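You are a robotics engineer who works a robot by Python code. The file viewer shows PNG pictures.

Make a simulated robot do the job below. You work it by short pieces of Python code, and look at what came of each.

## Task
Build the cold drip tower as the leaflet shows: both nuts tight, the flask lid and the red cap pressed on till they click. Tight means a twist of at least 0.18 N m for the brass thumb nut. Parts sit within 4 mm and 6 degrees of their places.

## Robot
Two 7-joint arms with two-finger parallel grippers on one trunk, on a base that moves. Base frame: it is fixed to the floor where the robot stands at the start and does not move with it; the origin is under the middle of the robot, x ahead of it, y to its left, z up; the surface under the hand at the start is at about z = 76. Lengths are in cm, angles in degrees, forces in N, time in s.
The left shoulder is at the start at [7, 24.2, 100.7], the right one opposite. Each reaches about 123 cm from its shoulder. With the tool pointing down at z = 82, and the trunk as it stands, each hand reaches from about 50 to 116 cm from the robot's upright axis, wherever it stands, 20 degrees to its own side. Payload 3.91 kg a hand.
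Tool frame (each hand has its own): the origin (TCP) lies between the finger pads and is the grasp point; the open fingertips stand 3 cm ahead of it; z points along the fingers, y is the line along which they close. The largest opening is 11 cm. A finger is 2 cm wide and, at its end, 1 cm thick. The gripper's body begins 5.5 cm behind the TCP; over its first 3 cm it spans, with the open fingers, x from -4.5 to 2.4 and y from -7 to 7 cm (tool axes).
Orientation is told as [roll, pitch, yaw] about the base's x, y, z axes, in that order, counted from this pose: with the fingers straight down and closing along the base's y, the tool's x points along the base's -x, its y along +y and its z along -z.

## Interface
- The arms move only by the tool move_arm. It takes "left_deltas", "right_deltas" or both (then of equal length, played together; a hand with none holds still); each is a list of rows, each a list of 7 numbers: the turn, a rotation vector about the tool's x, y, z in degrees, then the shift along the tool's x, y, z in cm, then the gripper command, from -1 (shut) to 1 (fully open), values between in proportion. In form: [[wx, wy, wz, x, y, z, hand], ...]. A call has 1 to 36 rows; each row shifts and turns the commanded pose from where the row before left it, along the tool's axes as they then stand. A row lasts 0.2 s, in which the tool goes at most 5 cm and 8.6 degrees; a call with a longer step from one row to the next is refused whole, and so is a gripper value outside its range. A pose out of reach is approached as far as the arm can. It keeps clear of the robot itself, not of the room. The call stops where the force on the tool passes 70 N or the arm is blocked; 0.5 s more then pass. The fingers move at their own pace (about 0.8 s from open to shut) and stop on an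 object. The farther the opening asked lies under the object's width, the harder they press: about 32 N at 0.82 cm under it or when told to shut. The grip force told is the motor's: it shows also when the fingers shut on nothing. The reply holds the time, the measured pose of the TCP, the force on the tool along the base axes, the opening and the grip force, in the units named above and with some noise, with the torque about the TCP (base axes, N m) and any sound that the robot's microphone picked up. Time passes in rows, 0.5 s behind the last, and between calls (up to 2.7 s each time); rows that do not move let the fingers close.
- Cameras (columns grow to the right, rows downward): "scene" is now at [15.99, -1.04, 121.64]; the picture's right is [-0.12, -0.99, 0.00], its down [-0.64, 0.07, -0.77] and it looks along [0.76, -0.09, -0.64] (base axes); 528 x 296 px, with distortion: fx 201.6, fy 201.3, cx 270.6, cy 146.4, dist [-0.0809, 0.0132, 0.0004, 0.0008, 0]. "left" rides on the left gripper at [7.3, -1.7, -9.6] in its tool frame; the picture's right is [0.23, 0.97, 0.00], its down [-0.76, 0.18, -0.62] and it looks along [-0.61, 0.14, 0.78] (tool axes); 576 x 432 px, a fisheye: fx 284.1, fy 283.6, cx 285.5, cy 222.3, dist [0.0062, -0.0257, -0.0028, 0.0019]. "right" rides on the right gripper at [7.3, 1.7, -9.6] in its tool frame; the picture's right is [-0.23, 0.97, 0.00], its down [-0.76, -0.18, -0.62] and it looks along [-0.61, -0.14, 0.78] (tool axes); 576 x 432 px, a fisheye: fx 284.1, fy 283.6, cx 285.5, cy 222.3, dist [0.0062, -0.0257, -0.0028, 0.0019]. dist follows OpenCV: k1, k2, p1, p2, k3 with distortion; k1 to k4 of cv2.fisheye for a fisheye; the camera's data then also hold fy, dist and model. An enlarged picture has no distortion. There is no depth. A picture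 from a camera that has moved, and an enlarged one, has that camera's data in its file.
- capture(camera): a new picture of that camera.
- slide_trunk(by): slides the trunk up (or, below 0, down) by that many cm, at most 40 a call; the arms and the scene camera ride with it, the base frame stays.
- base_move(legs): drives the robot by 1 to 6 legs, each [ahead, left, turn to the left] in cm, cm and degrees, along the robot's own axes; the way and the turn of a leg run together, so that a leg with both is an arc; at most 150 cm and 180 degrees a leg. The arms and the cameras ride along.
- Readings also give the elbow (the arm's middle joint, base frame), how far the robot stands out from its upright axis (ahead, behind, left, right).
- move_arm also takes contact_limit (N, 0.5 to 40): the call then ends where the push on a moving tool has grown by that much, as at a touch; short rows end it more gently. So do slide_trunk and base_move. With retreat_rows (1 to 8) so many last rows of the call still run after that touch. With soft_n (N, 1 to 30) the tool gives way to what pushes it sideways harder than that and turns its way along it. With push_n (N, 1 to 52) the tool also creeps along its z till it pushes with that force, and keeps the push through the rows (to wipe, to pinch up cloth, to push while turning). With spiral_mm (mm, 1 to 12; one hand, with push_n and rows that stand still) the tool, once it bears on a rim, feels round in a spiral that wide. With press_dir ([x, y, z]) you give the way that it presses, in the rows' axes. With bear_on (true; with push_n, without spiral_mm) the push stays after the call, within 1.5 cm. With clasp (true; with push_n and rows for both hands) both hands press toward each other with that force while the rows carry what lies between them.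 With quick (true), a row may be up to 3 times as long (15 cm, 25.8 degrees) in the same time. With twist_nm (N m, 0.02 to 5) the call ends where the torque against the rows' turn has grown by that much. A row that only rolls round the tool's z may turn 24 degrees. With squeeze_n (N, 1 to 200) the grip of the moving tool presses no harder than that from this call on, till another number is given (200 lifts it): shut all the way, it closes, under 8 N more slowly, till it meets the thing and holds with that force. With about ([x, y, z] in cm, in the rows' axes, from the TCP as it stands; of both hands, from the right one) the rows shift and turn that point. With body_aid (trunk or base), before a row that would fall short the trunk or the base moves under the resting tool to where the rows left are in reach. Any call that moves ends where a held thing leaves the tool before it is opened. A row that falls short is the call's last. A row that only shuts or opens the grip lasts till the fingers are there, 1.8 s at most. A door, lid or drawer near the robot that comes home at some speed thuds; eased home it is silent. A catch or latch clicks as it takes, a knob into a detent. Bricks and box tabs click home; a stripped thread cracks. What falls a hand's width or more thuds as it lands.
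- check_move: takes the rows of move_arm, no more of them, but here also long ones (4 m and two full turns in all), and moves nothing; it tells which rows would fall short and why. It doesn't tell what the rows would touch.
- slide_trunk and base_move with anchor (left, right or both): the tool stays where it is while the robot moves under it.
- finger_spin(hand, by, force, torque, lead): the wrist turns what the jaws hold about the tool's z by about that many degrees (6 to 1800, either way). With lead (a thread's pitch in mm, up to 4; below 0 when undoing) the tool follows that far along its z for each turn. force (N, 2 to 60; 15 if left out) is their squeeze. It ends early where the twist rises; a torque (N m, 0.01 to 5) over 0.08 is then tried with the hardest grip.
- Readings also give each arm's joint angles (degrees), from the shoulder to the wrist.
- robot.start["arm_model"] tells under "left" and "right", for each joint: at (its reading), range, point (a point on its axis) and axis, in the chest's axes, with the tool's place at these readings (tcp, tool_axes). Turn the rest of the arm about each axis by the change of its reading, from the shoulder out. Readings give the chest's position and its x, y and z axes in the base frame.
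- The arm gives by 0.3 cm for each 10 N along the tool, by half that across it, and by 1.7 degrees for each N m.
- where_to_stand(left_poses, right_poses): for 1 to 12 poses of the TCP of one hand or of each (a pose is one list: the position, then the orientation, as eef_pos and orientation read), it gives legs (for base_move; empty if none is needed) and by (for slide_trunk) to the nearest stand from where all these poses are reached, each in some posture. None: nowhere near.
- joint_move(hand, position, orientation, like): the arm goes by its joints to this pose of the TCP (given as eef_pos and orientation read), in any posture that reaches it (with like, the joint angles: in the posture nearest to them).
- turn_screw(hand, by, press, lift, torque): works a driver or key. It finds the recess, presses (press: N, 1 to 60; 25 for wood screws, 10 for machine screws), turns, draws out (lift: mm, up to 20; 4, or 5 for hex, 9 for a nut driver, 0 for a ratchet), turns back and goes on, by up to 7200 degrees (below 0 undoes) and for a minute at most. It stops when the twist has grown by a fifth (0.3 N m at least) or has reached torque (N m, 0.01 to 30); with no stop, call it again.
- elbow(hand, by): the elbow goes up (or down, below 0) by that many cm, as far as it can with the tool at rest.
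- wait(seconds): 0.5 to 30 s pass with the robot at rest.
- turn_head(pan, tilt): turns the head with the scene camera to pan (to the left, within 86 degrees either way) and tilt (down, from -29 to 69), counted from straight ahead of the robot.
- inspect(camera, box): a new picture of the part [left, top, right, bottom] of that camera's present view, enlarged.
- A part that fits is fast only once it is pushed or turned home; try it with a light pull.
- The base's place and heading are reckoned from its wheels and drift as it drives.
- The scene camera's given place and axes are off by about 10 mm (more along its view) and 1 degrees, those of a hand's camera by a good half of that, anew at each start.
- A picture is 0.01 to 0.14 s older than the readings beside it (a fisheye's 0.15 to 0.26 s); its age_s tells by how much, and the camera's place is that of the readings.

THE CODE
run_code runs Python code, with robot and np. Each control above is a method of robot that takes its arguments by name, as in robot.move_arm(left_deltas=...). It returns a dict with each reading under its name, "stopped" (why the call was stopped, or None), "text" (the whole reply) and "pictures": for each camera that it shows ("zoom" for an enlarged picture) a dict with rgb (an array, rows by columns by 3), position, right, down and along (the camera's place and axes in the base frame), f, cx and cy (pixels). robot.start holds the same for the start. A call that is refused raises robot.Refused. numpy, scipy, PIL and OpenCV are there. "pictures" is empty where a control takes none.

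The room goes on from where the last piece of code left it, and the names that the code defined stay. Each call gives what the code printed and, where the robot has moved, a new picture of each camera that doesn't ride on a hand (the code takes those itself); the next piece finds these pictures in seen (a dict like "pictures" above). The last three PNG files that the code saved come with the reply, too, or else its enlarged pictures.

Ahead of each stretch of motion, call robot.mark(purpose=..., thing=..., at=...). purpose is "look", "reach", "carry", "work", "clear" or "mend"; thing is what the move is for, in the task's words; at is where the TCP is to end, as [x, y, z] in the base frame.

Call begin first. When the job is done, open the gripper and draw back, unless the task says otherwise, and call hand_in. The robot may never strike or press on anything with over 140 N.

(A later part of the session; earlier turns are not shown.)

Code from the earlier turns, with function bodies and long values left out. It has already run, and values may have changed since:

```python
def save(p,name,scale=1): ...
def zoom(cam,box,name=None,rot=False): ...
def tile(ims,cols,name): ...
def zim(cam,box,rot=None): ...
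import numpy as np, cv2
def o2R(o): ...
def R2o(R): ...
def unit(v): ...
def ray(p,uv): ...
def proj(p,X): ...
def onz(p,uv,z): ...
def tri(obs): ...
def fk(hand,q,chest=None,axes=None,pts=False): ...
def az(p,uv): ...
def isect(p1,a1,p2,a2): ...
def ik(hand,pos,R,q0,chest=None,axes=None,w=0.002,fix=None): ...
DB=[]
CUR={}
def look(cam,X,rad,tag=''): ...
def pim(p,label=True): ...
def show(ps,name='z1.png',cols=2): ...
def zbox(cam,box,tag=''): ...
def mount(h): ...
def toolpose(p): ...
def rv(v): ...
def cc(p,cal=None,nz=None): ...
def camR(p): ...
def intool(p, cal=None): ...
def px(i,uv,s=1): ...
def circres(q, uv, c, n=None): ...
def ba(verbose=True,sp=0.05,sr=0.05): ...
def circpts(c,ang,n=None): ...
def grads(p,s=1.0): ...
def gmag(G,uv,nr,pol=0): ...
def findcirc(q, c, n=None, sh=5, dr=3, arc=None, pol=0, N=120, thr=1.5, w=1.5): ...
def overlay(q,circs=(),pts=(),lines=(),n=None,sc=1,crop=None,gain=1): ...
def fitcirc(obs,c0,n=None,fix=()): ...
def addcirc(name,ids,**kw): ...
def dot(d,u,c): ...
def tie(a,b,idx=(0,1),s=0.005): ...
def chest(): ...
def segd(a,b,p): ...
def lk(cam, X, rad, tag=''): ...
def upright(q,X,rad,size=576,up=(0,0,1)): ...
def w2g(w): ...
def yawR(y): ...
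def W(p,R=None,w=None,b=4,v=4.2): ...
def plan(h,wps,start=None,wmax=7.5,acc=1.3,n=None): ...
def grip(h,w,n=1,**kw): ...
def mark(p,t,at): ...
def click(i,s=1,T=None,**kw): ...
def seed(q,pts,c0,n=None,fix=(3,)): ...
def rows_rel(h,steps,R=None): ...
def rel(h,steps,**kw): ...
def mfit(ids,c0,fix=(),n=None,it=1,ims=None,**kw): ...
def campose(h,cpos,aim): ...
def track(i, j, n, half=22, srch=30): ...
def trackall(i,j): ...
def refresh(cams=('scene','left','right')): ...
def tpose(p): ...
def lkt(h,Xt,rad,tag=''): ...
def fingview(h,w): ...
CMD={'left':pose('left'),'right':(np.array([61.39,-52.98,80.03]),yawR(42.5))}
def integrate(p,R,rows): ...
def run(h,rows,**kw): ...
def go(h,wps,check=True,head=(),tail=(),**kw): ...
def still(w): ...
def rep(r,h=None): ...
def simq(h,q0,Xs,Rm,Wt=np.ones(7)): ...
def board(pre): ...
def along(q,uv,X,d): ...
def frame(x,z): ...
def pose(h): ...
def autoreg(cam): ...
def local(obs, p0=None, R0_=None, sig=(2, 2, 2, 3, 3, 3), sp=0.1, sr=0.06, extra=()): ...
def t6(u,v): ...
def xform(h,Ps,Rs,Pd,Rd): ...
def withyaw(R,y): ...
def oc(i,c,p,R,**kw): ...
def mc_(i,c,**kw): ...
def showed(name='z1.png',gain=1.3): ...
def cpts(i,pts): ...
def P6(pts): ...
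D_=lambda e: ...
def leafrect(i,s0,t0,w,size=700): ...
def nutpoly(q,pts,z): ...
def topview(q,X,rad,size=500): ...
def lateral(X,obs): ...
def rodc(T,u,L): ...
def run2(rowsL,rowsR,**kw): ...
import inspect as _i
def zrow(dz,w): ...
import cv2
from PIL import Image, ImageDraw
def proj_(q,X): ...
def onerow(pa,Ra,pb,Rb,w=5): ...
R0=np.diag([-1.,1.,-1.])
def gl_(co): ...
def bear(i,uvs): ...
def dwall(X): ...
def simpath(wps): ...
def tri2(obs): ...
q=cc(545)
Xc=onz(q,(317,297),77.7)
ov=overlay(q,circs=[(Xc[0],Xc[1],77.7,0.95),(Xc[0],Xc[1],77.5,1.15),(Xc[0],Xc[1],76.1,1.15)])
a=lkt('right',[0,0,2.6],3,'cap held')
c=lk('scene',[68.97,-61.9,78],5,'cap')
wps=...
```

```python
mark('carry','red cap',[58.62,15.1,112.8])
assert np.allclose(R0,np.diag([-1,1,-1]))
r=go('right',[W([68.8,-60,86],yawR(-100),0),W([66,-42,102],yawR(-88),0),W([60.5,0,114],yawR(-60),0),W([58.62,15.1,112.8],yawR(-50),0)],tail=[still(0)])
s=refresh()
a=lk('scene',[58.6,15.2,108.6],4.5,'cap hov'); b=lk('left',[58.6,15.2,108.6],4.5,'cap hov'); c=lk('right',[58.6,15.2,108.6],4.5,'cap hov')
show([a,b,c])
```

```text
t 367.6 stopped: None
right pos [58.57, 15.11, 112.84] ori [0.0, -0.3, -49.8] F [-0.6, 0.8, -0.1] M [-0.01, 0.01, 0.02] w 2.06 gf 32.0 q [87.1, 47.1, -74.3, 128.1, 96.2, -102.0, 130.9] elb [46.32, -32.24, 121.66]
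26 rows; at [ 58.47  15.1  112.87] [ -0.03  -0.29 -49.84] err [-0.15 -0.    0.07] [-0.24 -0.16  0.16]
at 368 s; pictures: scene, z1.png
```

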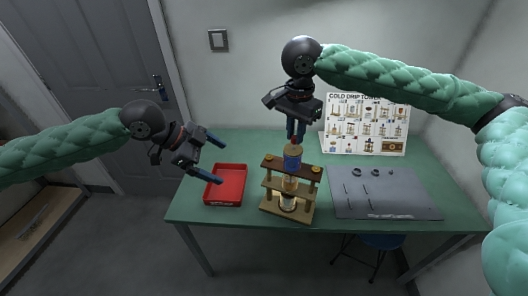

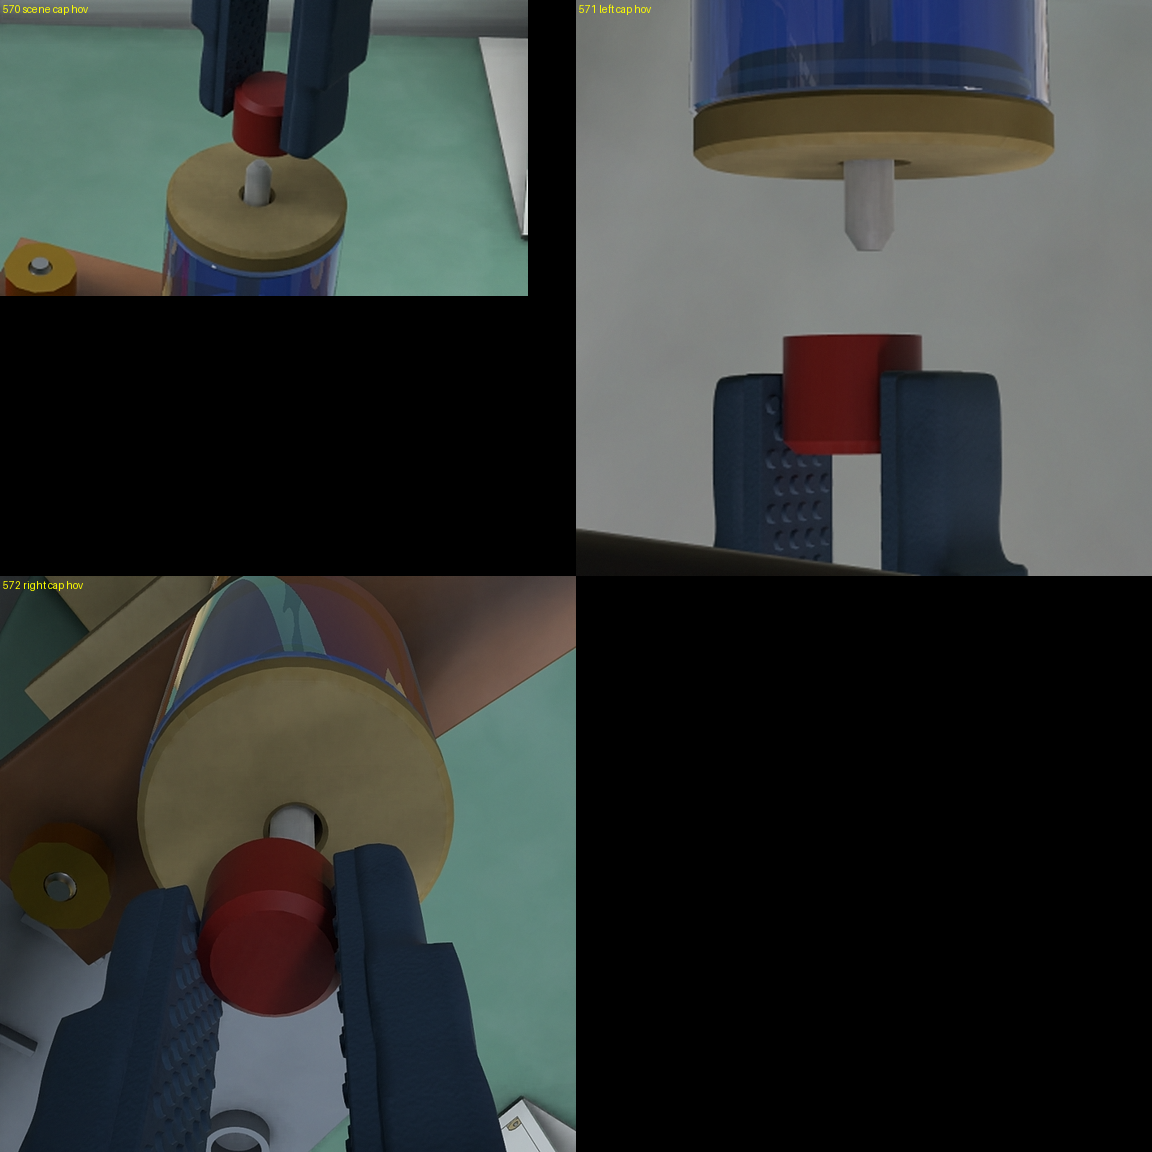

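```python
q=cc(570); X_=np.array([58.4,15.2,109.6]); rp=1.1*q['f']/((X_-q['position'])@q['along']); print(rp)
e=lateral([58.55,15.22,108.1],[(571,(869.5,240),(852.5,337)),(570,(258.5,175),(233+rp*1.005,130)),(572,(292.5,825),(273,960))])
e2=lateral([58.55,15.22,108.1],[(571,(869.5,240),(852.5,337)),(570,(258.5,175),(233+rp*1.005,130))])
q=cc(571); print('px/cm',q['f']/((X_-q['position'])@q['along']))
Image.fromarray(cv2.resize(DB[570]['rgb'][50:220,190:340],None,fx=5,fy=5,interpolation=cv2.INTER_CUBIC)).save('z1.png')
```

```text
35.451938787839936
   left [0.99 0.12] -0.285
   scene [0.27 0.96] -0.176
   right [0.9  0.45] -0.27
  offset [-0.27 -0.09] res px [ 0.5   0.44 -0.66]
   left [0.99 0.12] -0.285
   scene [0.27 0.96] -0.176
  offset [-0.27 -0.11] res px [0. 0.]
px/cm 62.75978450986409
at 368 s; pictures: z1.png
```

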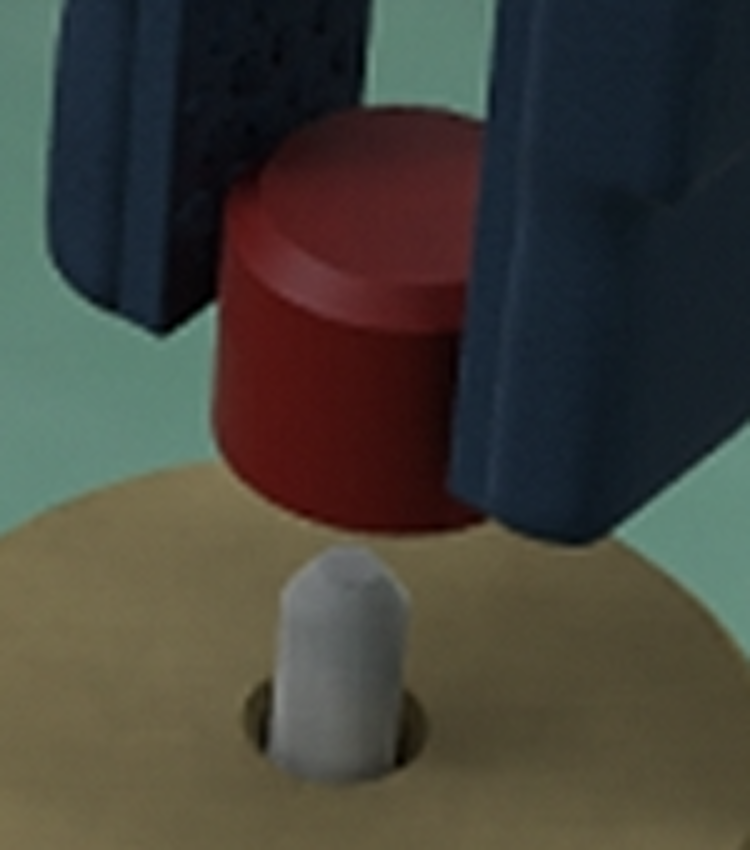

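```python
mark('carry','red cap',[58.8,15.2,110.5])
r=rel('right',[([0.28,0.10,-0.8],2),([0,0,-0.35],1),([0,0,0],1)])
s=refresh()
a=lk('scene',[58.6,15.2,108.3],4.5,'cap hov'); b=lk('left',[58.6,15.2,108.3],4.5,'cap hov'); c=lk('right',[58.6,15.2,108.3],4.5,'cap hov')
show([a,b,c])
```

```text
t 368.5 stopped: None
right pos [58.9, 15.22, 111.56] ori [-0.1, -0.3, -49.8] F [0.0, 0.4, -0.6] M [-0.01, 0.02, 0.0] w 2.06 gf 32.0 q [86.2, 47.0, -74.9, 127.9, 95.0, -101.5, 130.7] elb [46.45, -32.26, 120.9]
at [ 58.91  15.24 111.66] [ -0.07  -0.3  -49.8 ]
at 369 s; pictures: scene, z1.png
```

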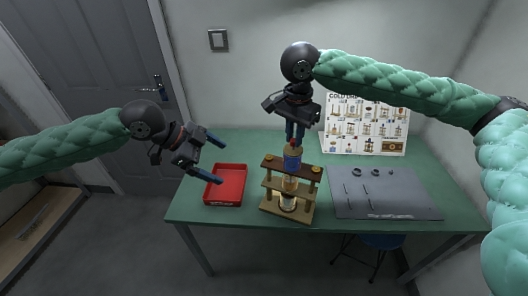

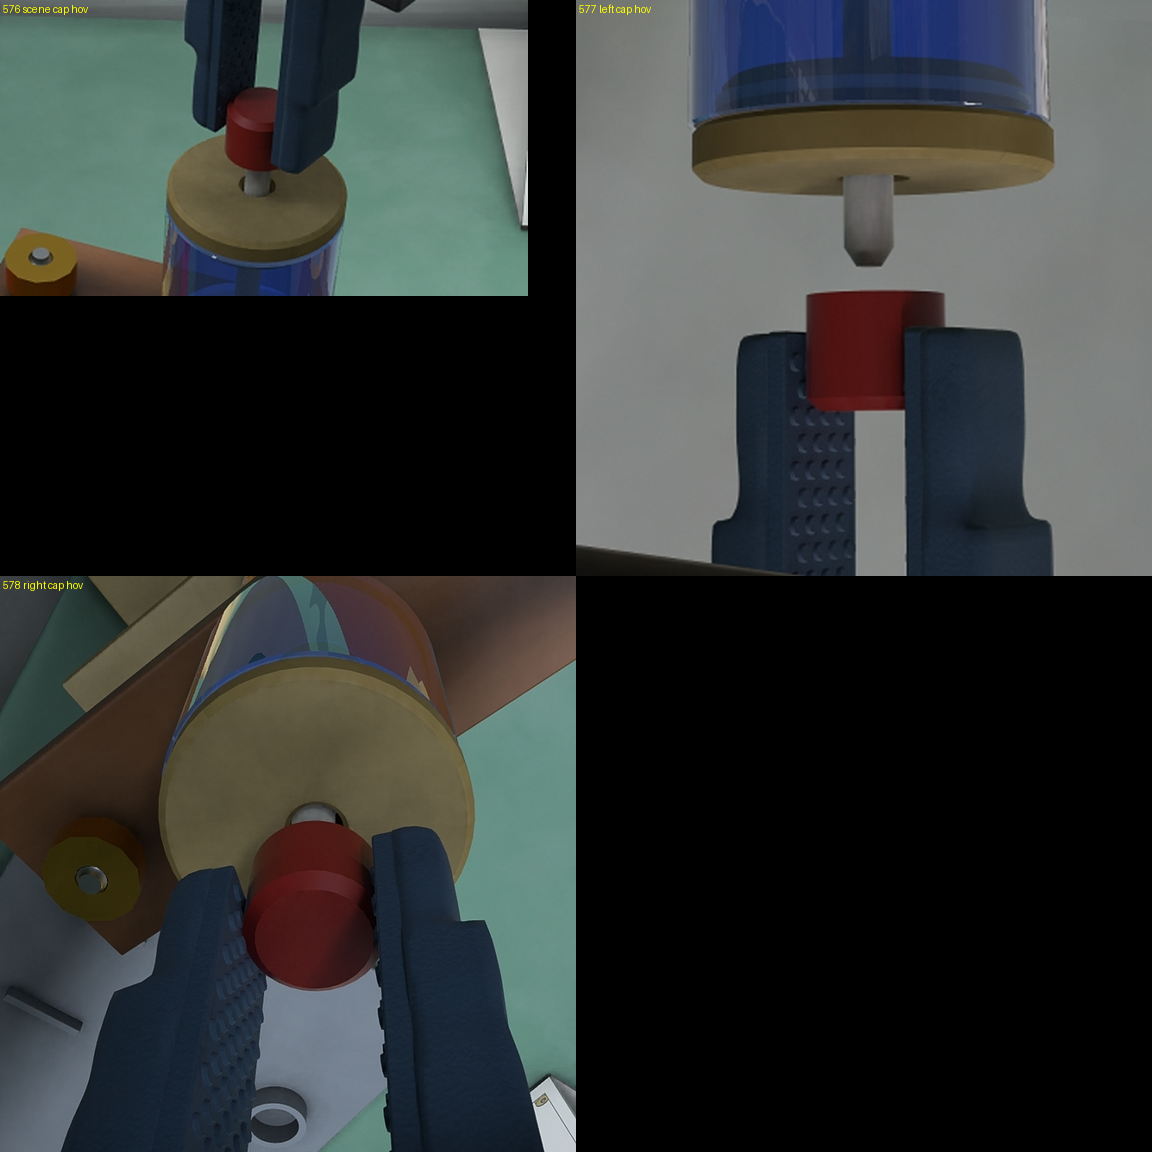

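```python
e=lateral([58.55,15.22,108.1],[(577,(868.5,245),(875.5,295)),(576,(257,180),(225.3+35.5,145)),(578,(313,815),(314,938))])
r=rel('right',[([-0.8*e[0],-0.8*e[1],-0.3],2),([0,0,-1.6],10)],contact_limit=5)
s=refresh()
a=lk('scene',[58.6,15.2,108.3],4.5,'cap dn'); b=lk('left',[58.6,15.2,108.3],4.5,'cap dn'); c=lk('right',[58.6,15.2,108.3],4.5,'cap dn'); d=lk('left',[58.65,15.2,104],6,'cap dn')
show([a,b,c,d])
```

```text
left [0.99 0.12] 0.105
   scene [0.27 0.96] -0.011
   right [0.92 0.4 ] 0.098
  offset [ 0.12 -0.04] res px [ 0.32  0.24 -0.4 ]
t 370.9 stopped: stopped in row 9 (right hand): the force on the tool changed by as much as was asked; the commanded pose now lies on the row's line, as far along as the tool got
right pos [58.76, 15.34, 110.66] ori [-0.1, -0.3, -49.8] F [-0.1, -0.5, 2.0] M [0.02, 0.02, 0.0] w 2.06 gf 31.8 q [85.5, 47.2, -75.2, 128.2, 94.1, -101.0, 130.6] elb [46.13, -32.65, 120.34]
at [ 58.66  15.22 110.66] [ -0.04  -0.29 -49.8 ]
at 371 s; pictures: scene, z1.png
```

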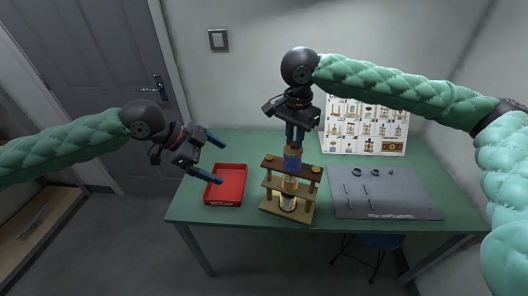

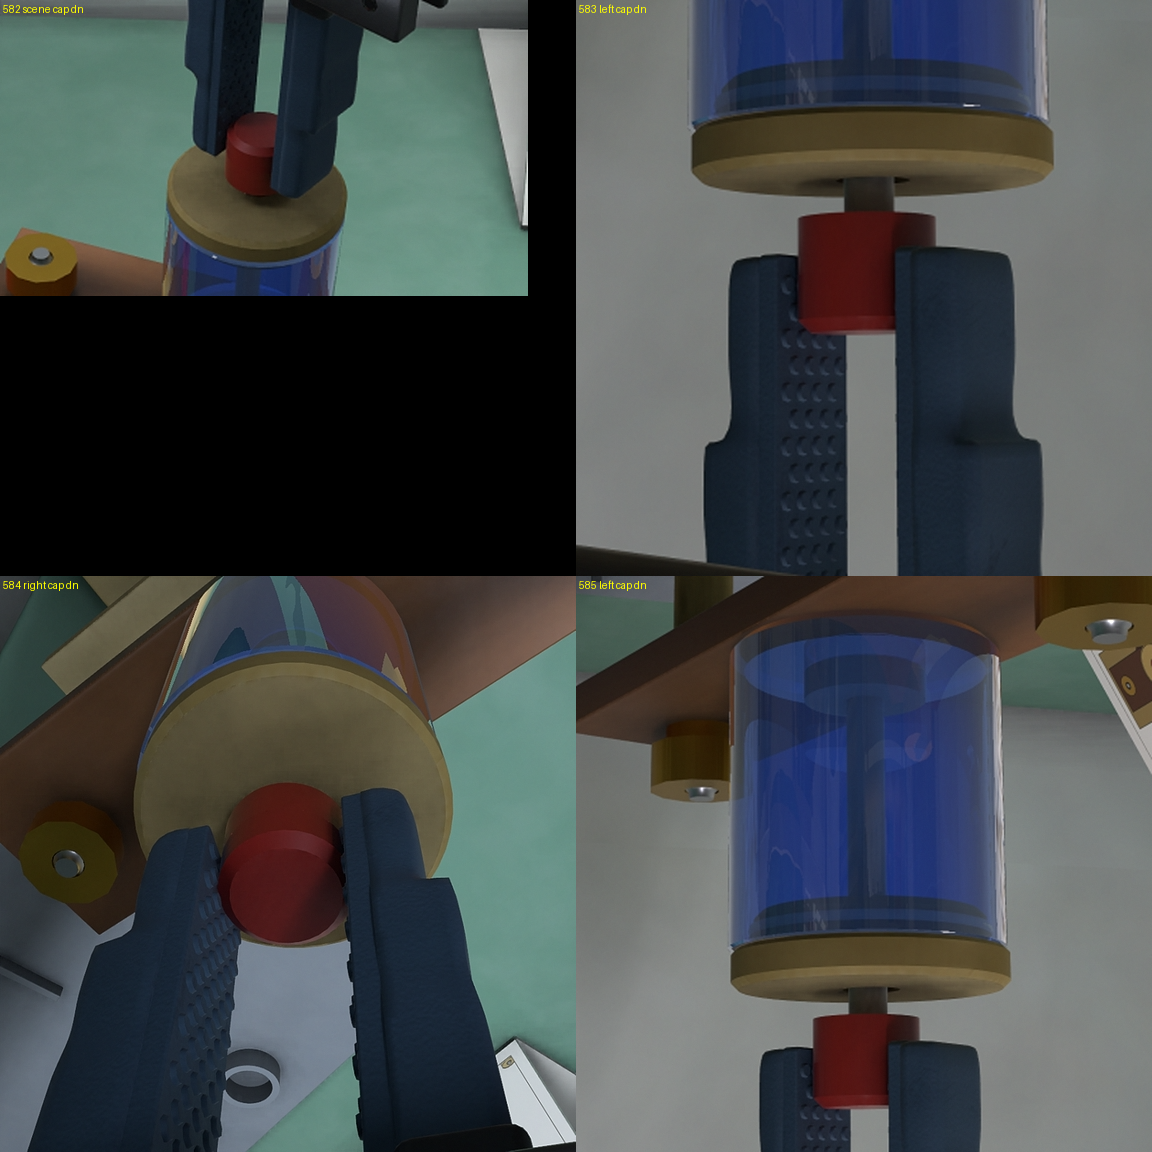

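```python
mark('work','red cap',[58.72,15.27,110.6])
r=run('right',[still(0)]*12,push_n=25)
print(r.get('heard'))
s=refresh()
a=lk('scene',[58.6,15.2,108.3],4.5,'cap pr'); b=lk('left',[58.6,15.2,108.3],4.5,'cap pr'); c=lk('right',[58.6,15.2,108.3],4.5,'cap pr'); d=lk('left',[58.65,15.2,104],6,'cap pr')
show([a,b,c,d])
```

```text
t 373.4 stopped: None
right pos [58.72, 15.14, 110.5] ori [0.1, -0.5, -49.8] F [1.8, -1.4, 23.4] M [-0.04, -0.02, -0.02] w 2.06 gf 33.0 q [85.2, 47.3, -75.2, 128.2, 93.4, -100.8, 130.5] elb [46.29, -32.56, 120.14]
  * left_mean force: [-0.1, -0.05, 0.02]
  * right_mean force: [1.07, -0.7, 21.74]
  * heard: snap
snap
at 373 s; pictures: scene, z1.png
```

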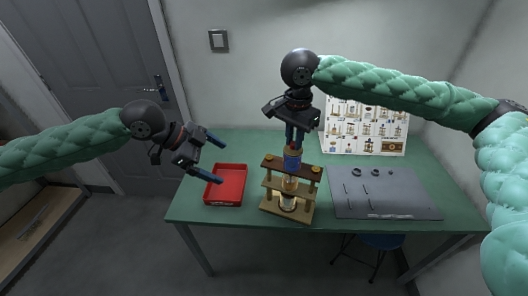

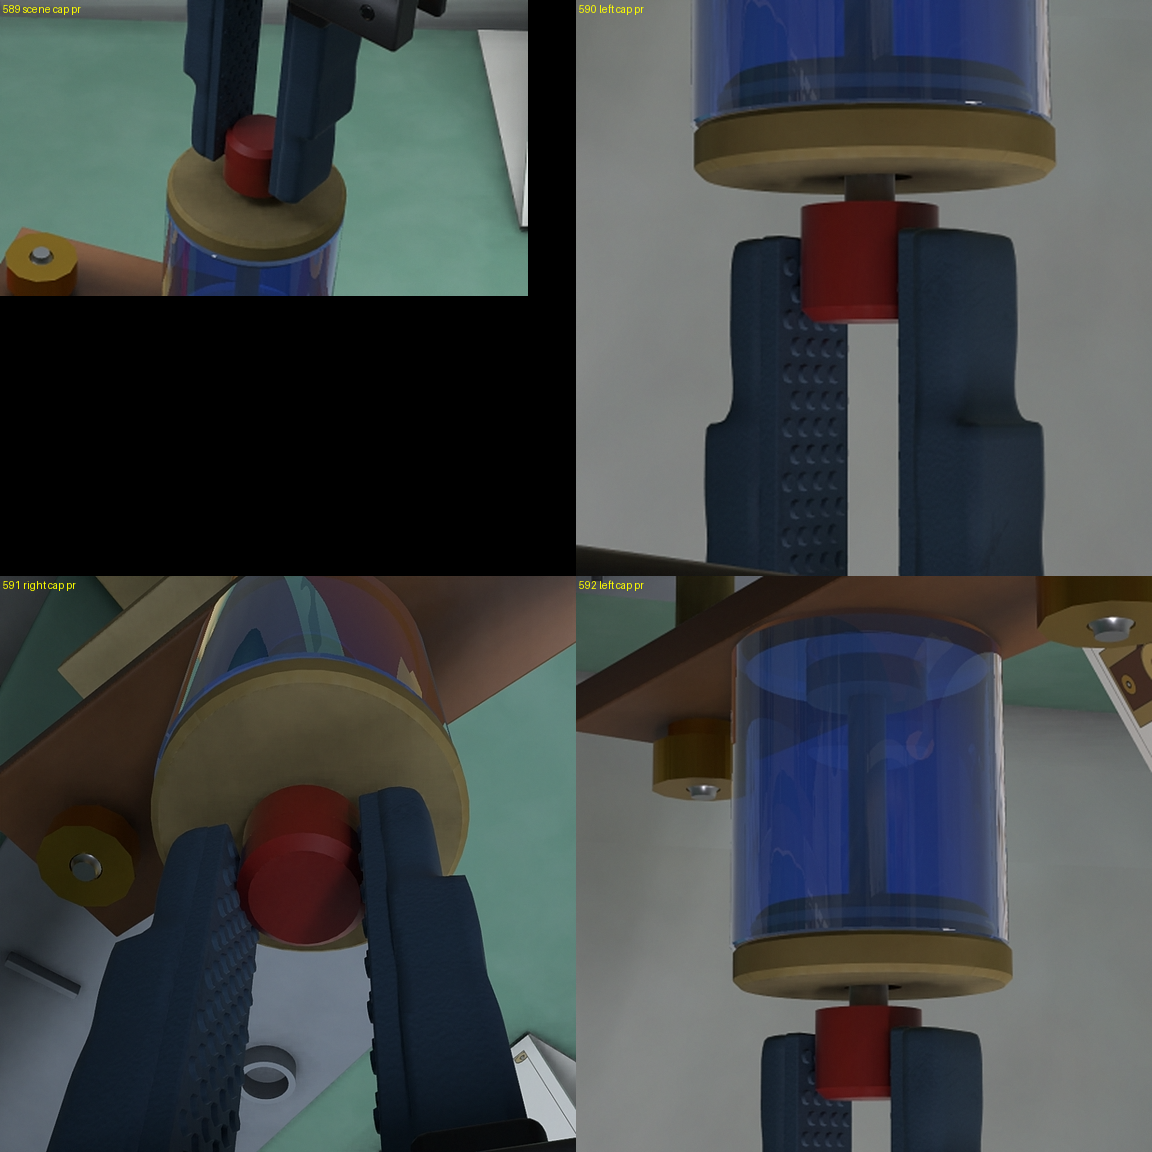

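```python
r=run('right',[zrow(0.3,0),zrow(0.28,0),zrow(0.17,0)]+[still(0)]*3)
CMD['right']=pose('right'); print(r.get('heard'))
s=refresh()
b=lk('left',[58.6,15.2,108.3],4.5,'cap eased'); d=lk('left',[58.65,15.2,104],6,'cap eased')
show([b,d])
```

```text
t 374.7 stopped: None
right pos [58.73, 15.18, 110.51] ori [0.0, -0.5, -49.8] F [1.5, -0.7, 6.1] M [-0.03, -0.07, -0.02] w 2.06 gf 32.2 q [85.2, 47.1, -75.2, 128.3, 93.6, -101.1, 130.7] elb [45.71, -32.34, 120.15]
  * left_mean force: [0.15, 0.31, 0.16]
  * right_mean force: [1.18, -1.56, 5.6]
None
at 375 s; pictures: scene, z1.png
```

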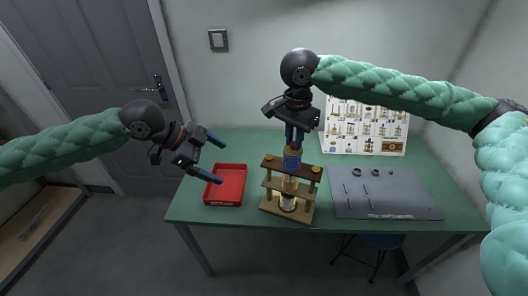

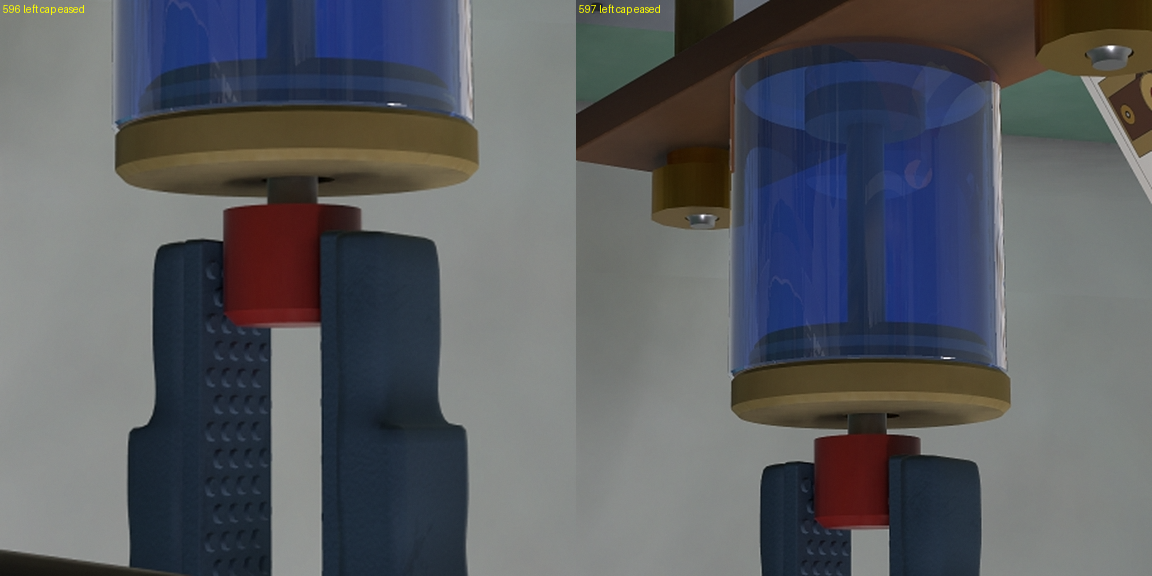

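```python
mark('work','red cap',[58.75,15.15,110.8])
r=rel('right',[([0.035,-0.035,0.2],1),([0,0,0.27],2),([0,0,0],3)])
print(r.get('heard'))
s=refresh()
b2=lk('left',[58.6,15.2,108.3],4.5,'cap pull'); d2=lk('left',[58.65,15.2,104],6,'cap pull')
show([b,b2,d,d2])
```

```text
t 376.0 stopped: None
right pos [58.61, 15.26, 110.64] ori [0.0, -0.4, -49.8] F [0.4, -0.4, -0.2] M [-0.03, -0.01, 0.01] w 2.06 gf 32.4 q [85.4, 47.1, -75.0, 128.3, 94.0, -101.2, 130.7] elb [46.12, -32.33, 120.21]
  * left_mean force: [0.09, 0.12, 0.23]
  * right_mean force: [0.32, -0.12, -0.43]
at [ 58.61  15.22 110.73] [  0.01  -0.38 -49.82]
None
at 376 s; pictures: scene, z1.png
```

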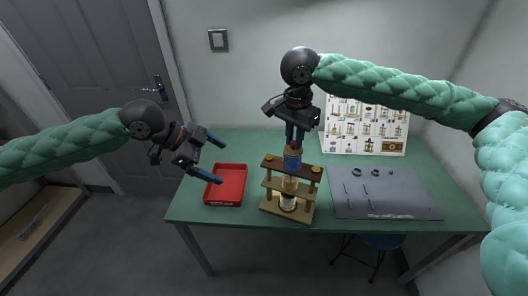

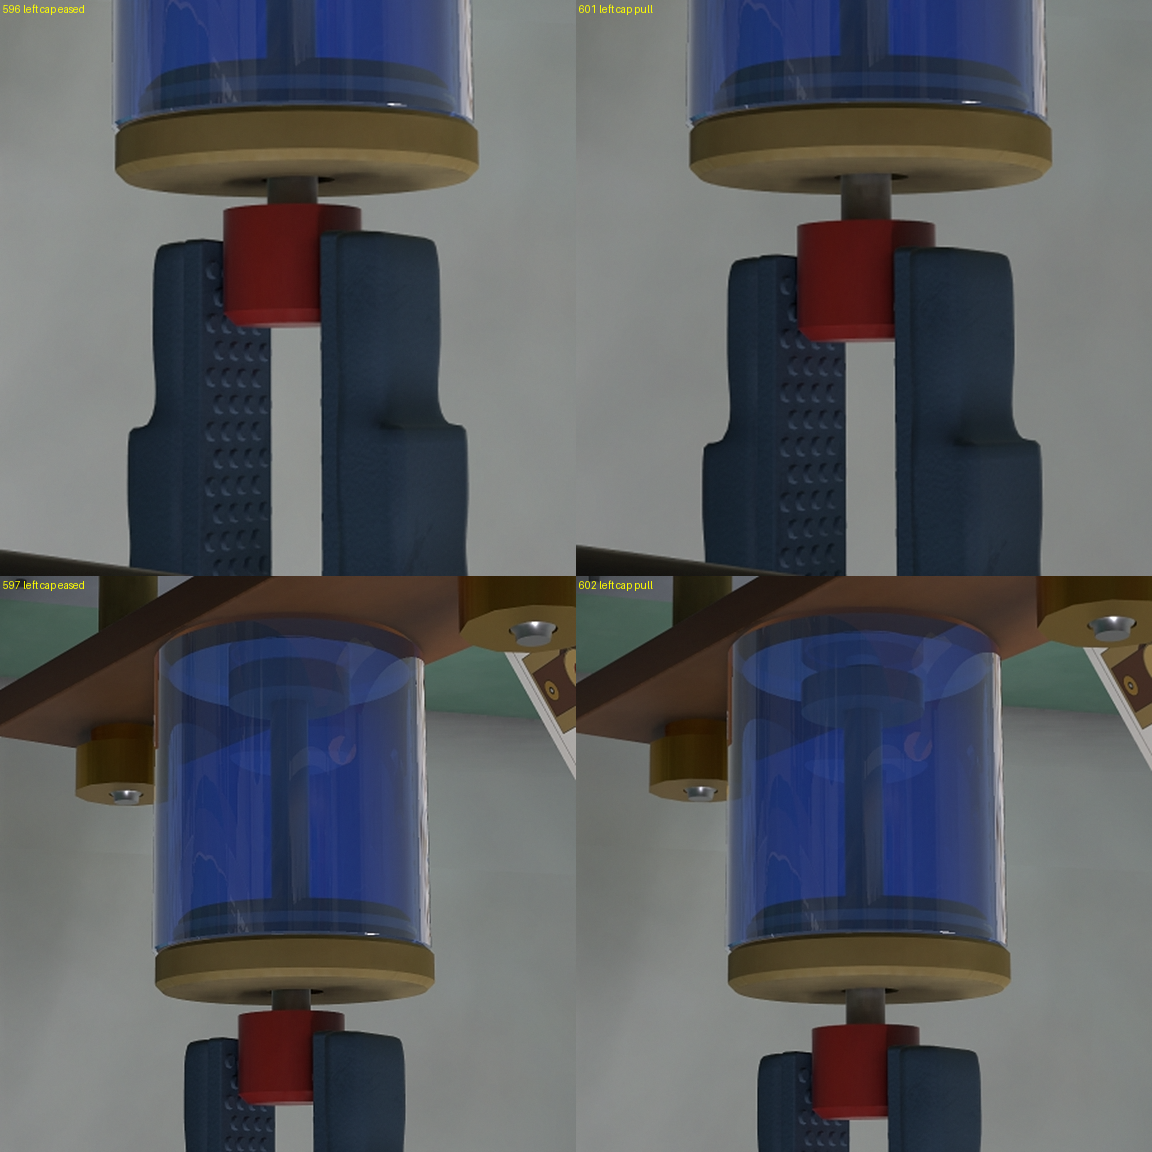

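```python
mark('clear','red cap',[54,-5,119])
r=run('right',[zrow(-0.3,0),still(0),zrow(0,4.5),zrow(1.3,5),zrow(2.0,5.5)])
print(r.get('heard'))
CMD['right']=pose('right')
assert np.allclose(R0,np.diag([-1,1,-1]))
r=go('right',[W([58.2,13,117],yawR(-50),7),W([54,-5,119],yawR(-50),10)],tail=[still(10)])
print(r.get('heard'))
s=refresh()
a=lk('scene',[58.6,15.2,93],18,'final'); b=lk('left',[58.6,15.2,104.5],6.5,'final'); c=lk('left',[58.6,15.2,92],17,'final'); d=lk('right',[58.6,15.2,98],15,'final')
show([a,b,c,d])
```

```text
t 377.7 stopped: None
right pos [58.66, 15.29, 113.71] ori [-0.2, -0.2, -49.8] F [0.1, 0.9, 0.5] M [-0.02, 0.02, -0.03] w 5.47 gf 0.0 q [87.2, 46.7, -73.4, 127.6, 97.0, -103.0, 131.0] elb [46.5, -32.28, 121.83]
None
t 380.4 stopped: None
right pos [54.1, -4.95, 118.95] ori [0.2, 0.1, -50.0] F [-0.2, -0.5, -1.5] M [0.02, 0.04, 0.02] w 9.98 gf 0.0 q [89.1, 71.4, -67.9, 131.6, 103.8, -105.6, 112.0] elb [27.27, -45.4, 123.63]
10 rows; at [ 54.04  -5.   118.97] [  0.22   0.05 -50.02] err [ 0.04  0.   -0.03] [ 0.18 -0.13 -0.02]
None
at 380 s; pictures: scene, z1.png
```

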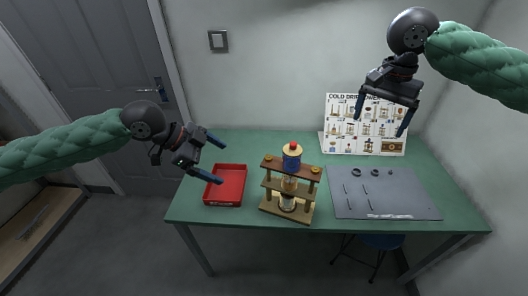

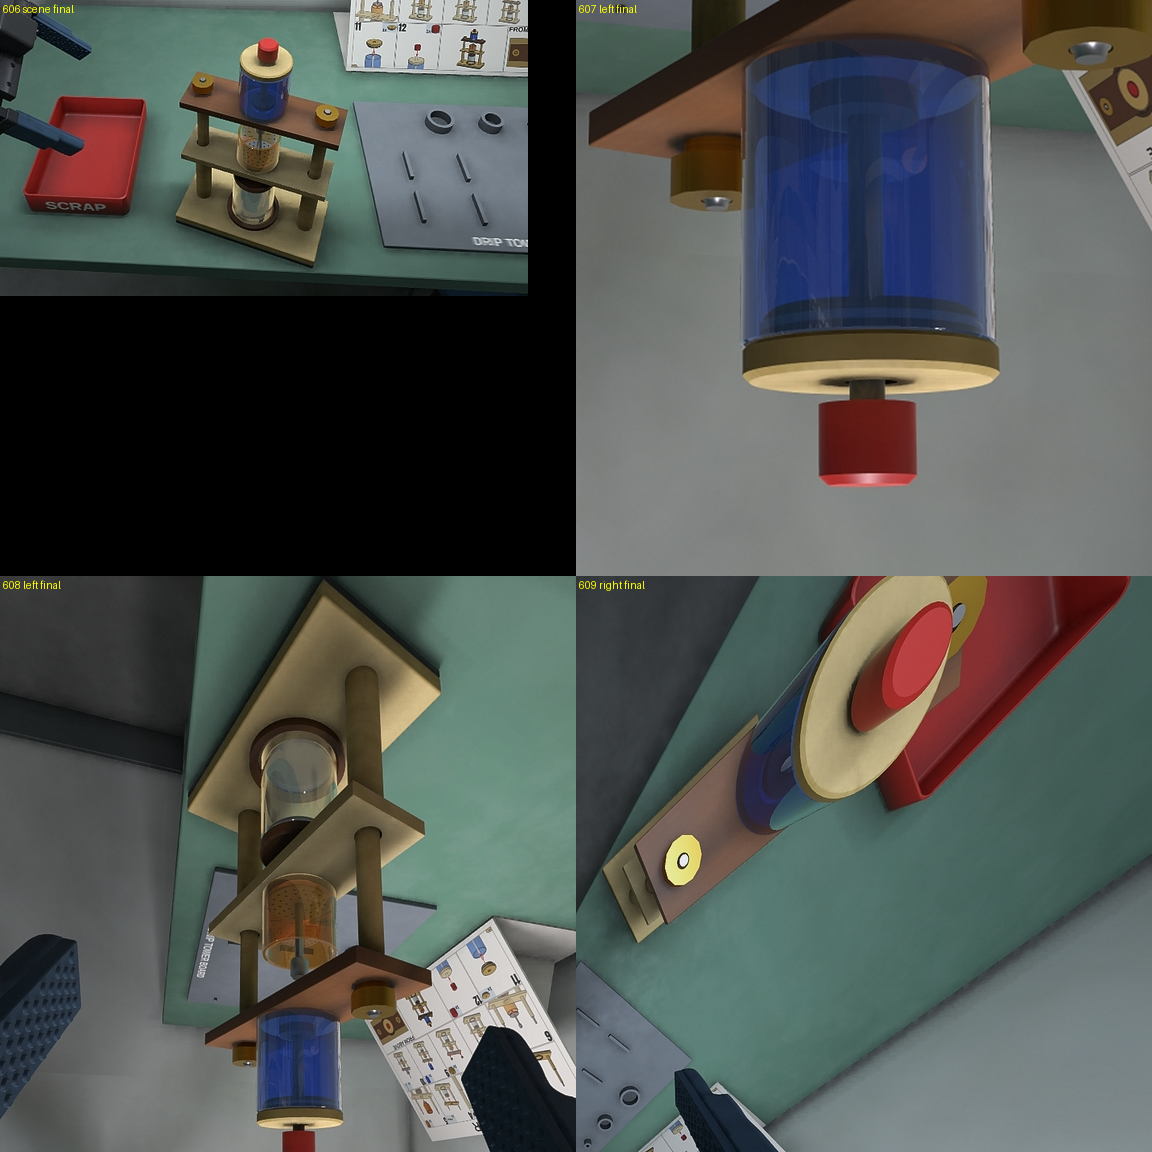

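```python
a=lk('left',[58.6,15.2,81],7,'fin glass'); b=lk('left',[58.6,15.2,93],7,'fin cup'); c=lk('scene',[58.6,15.2,82],8,'fin glass'); d=lk('scene',[58.6,15.2,99],10,'fin top')
im_=np.hstack([a['rgb'][::-1,::-1],b['rgb'][::-1,::-1],cv2.resize(DB[53]['rgb'][185:345,390:530][::-1,::-1],(504,576),interpolation=cv2.INTER_CUBIC)])
Image.fromarray(im_).save('z2.png'); show([c,d])
```

```text
at 380 s; pictures: z2.png, z1.png
```

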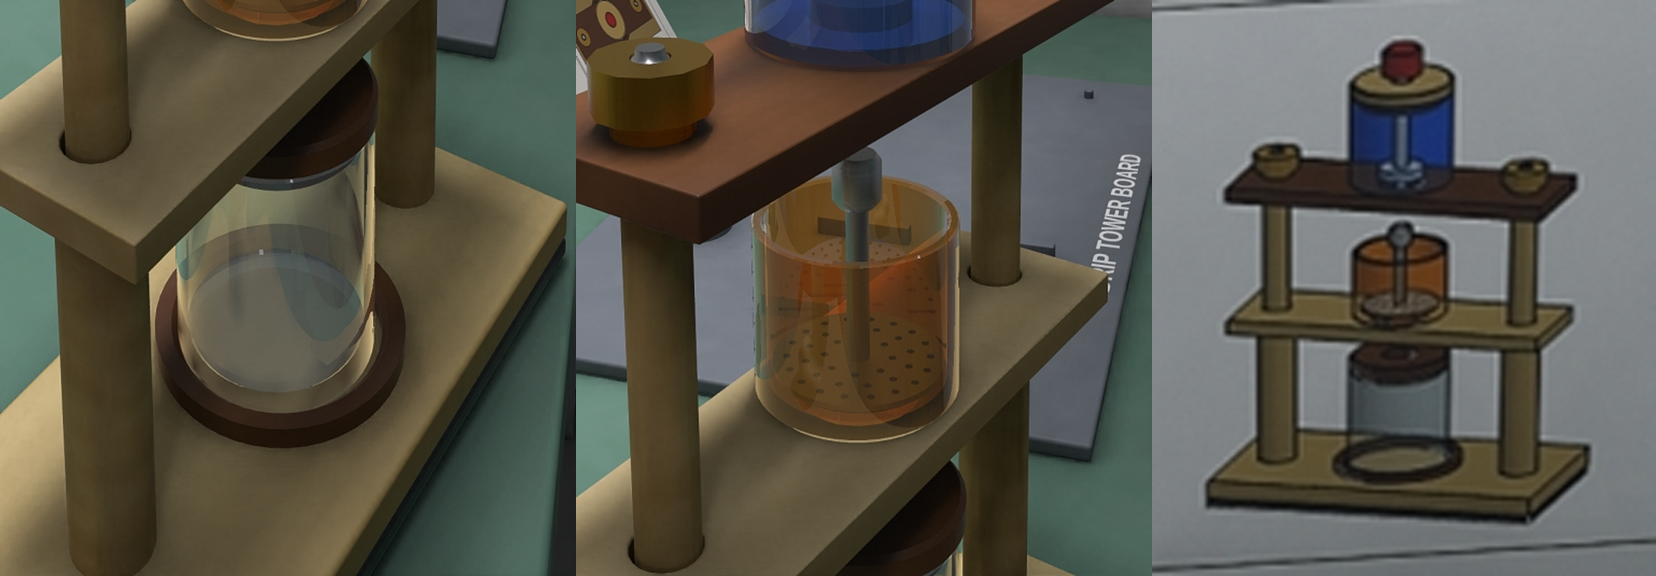

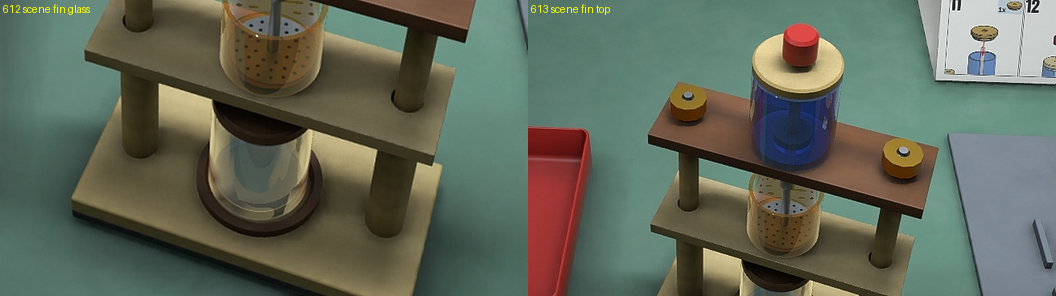

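Request:
hand_in()

```text
Handed in.
```

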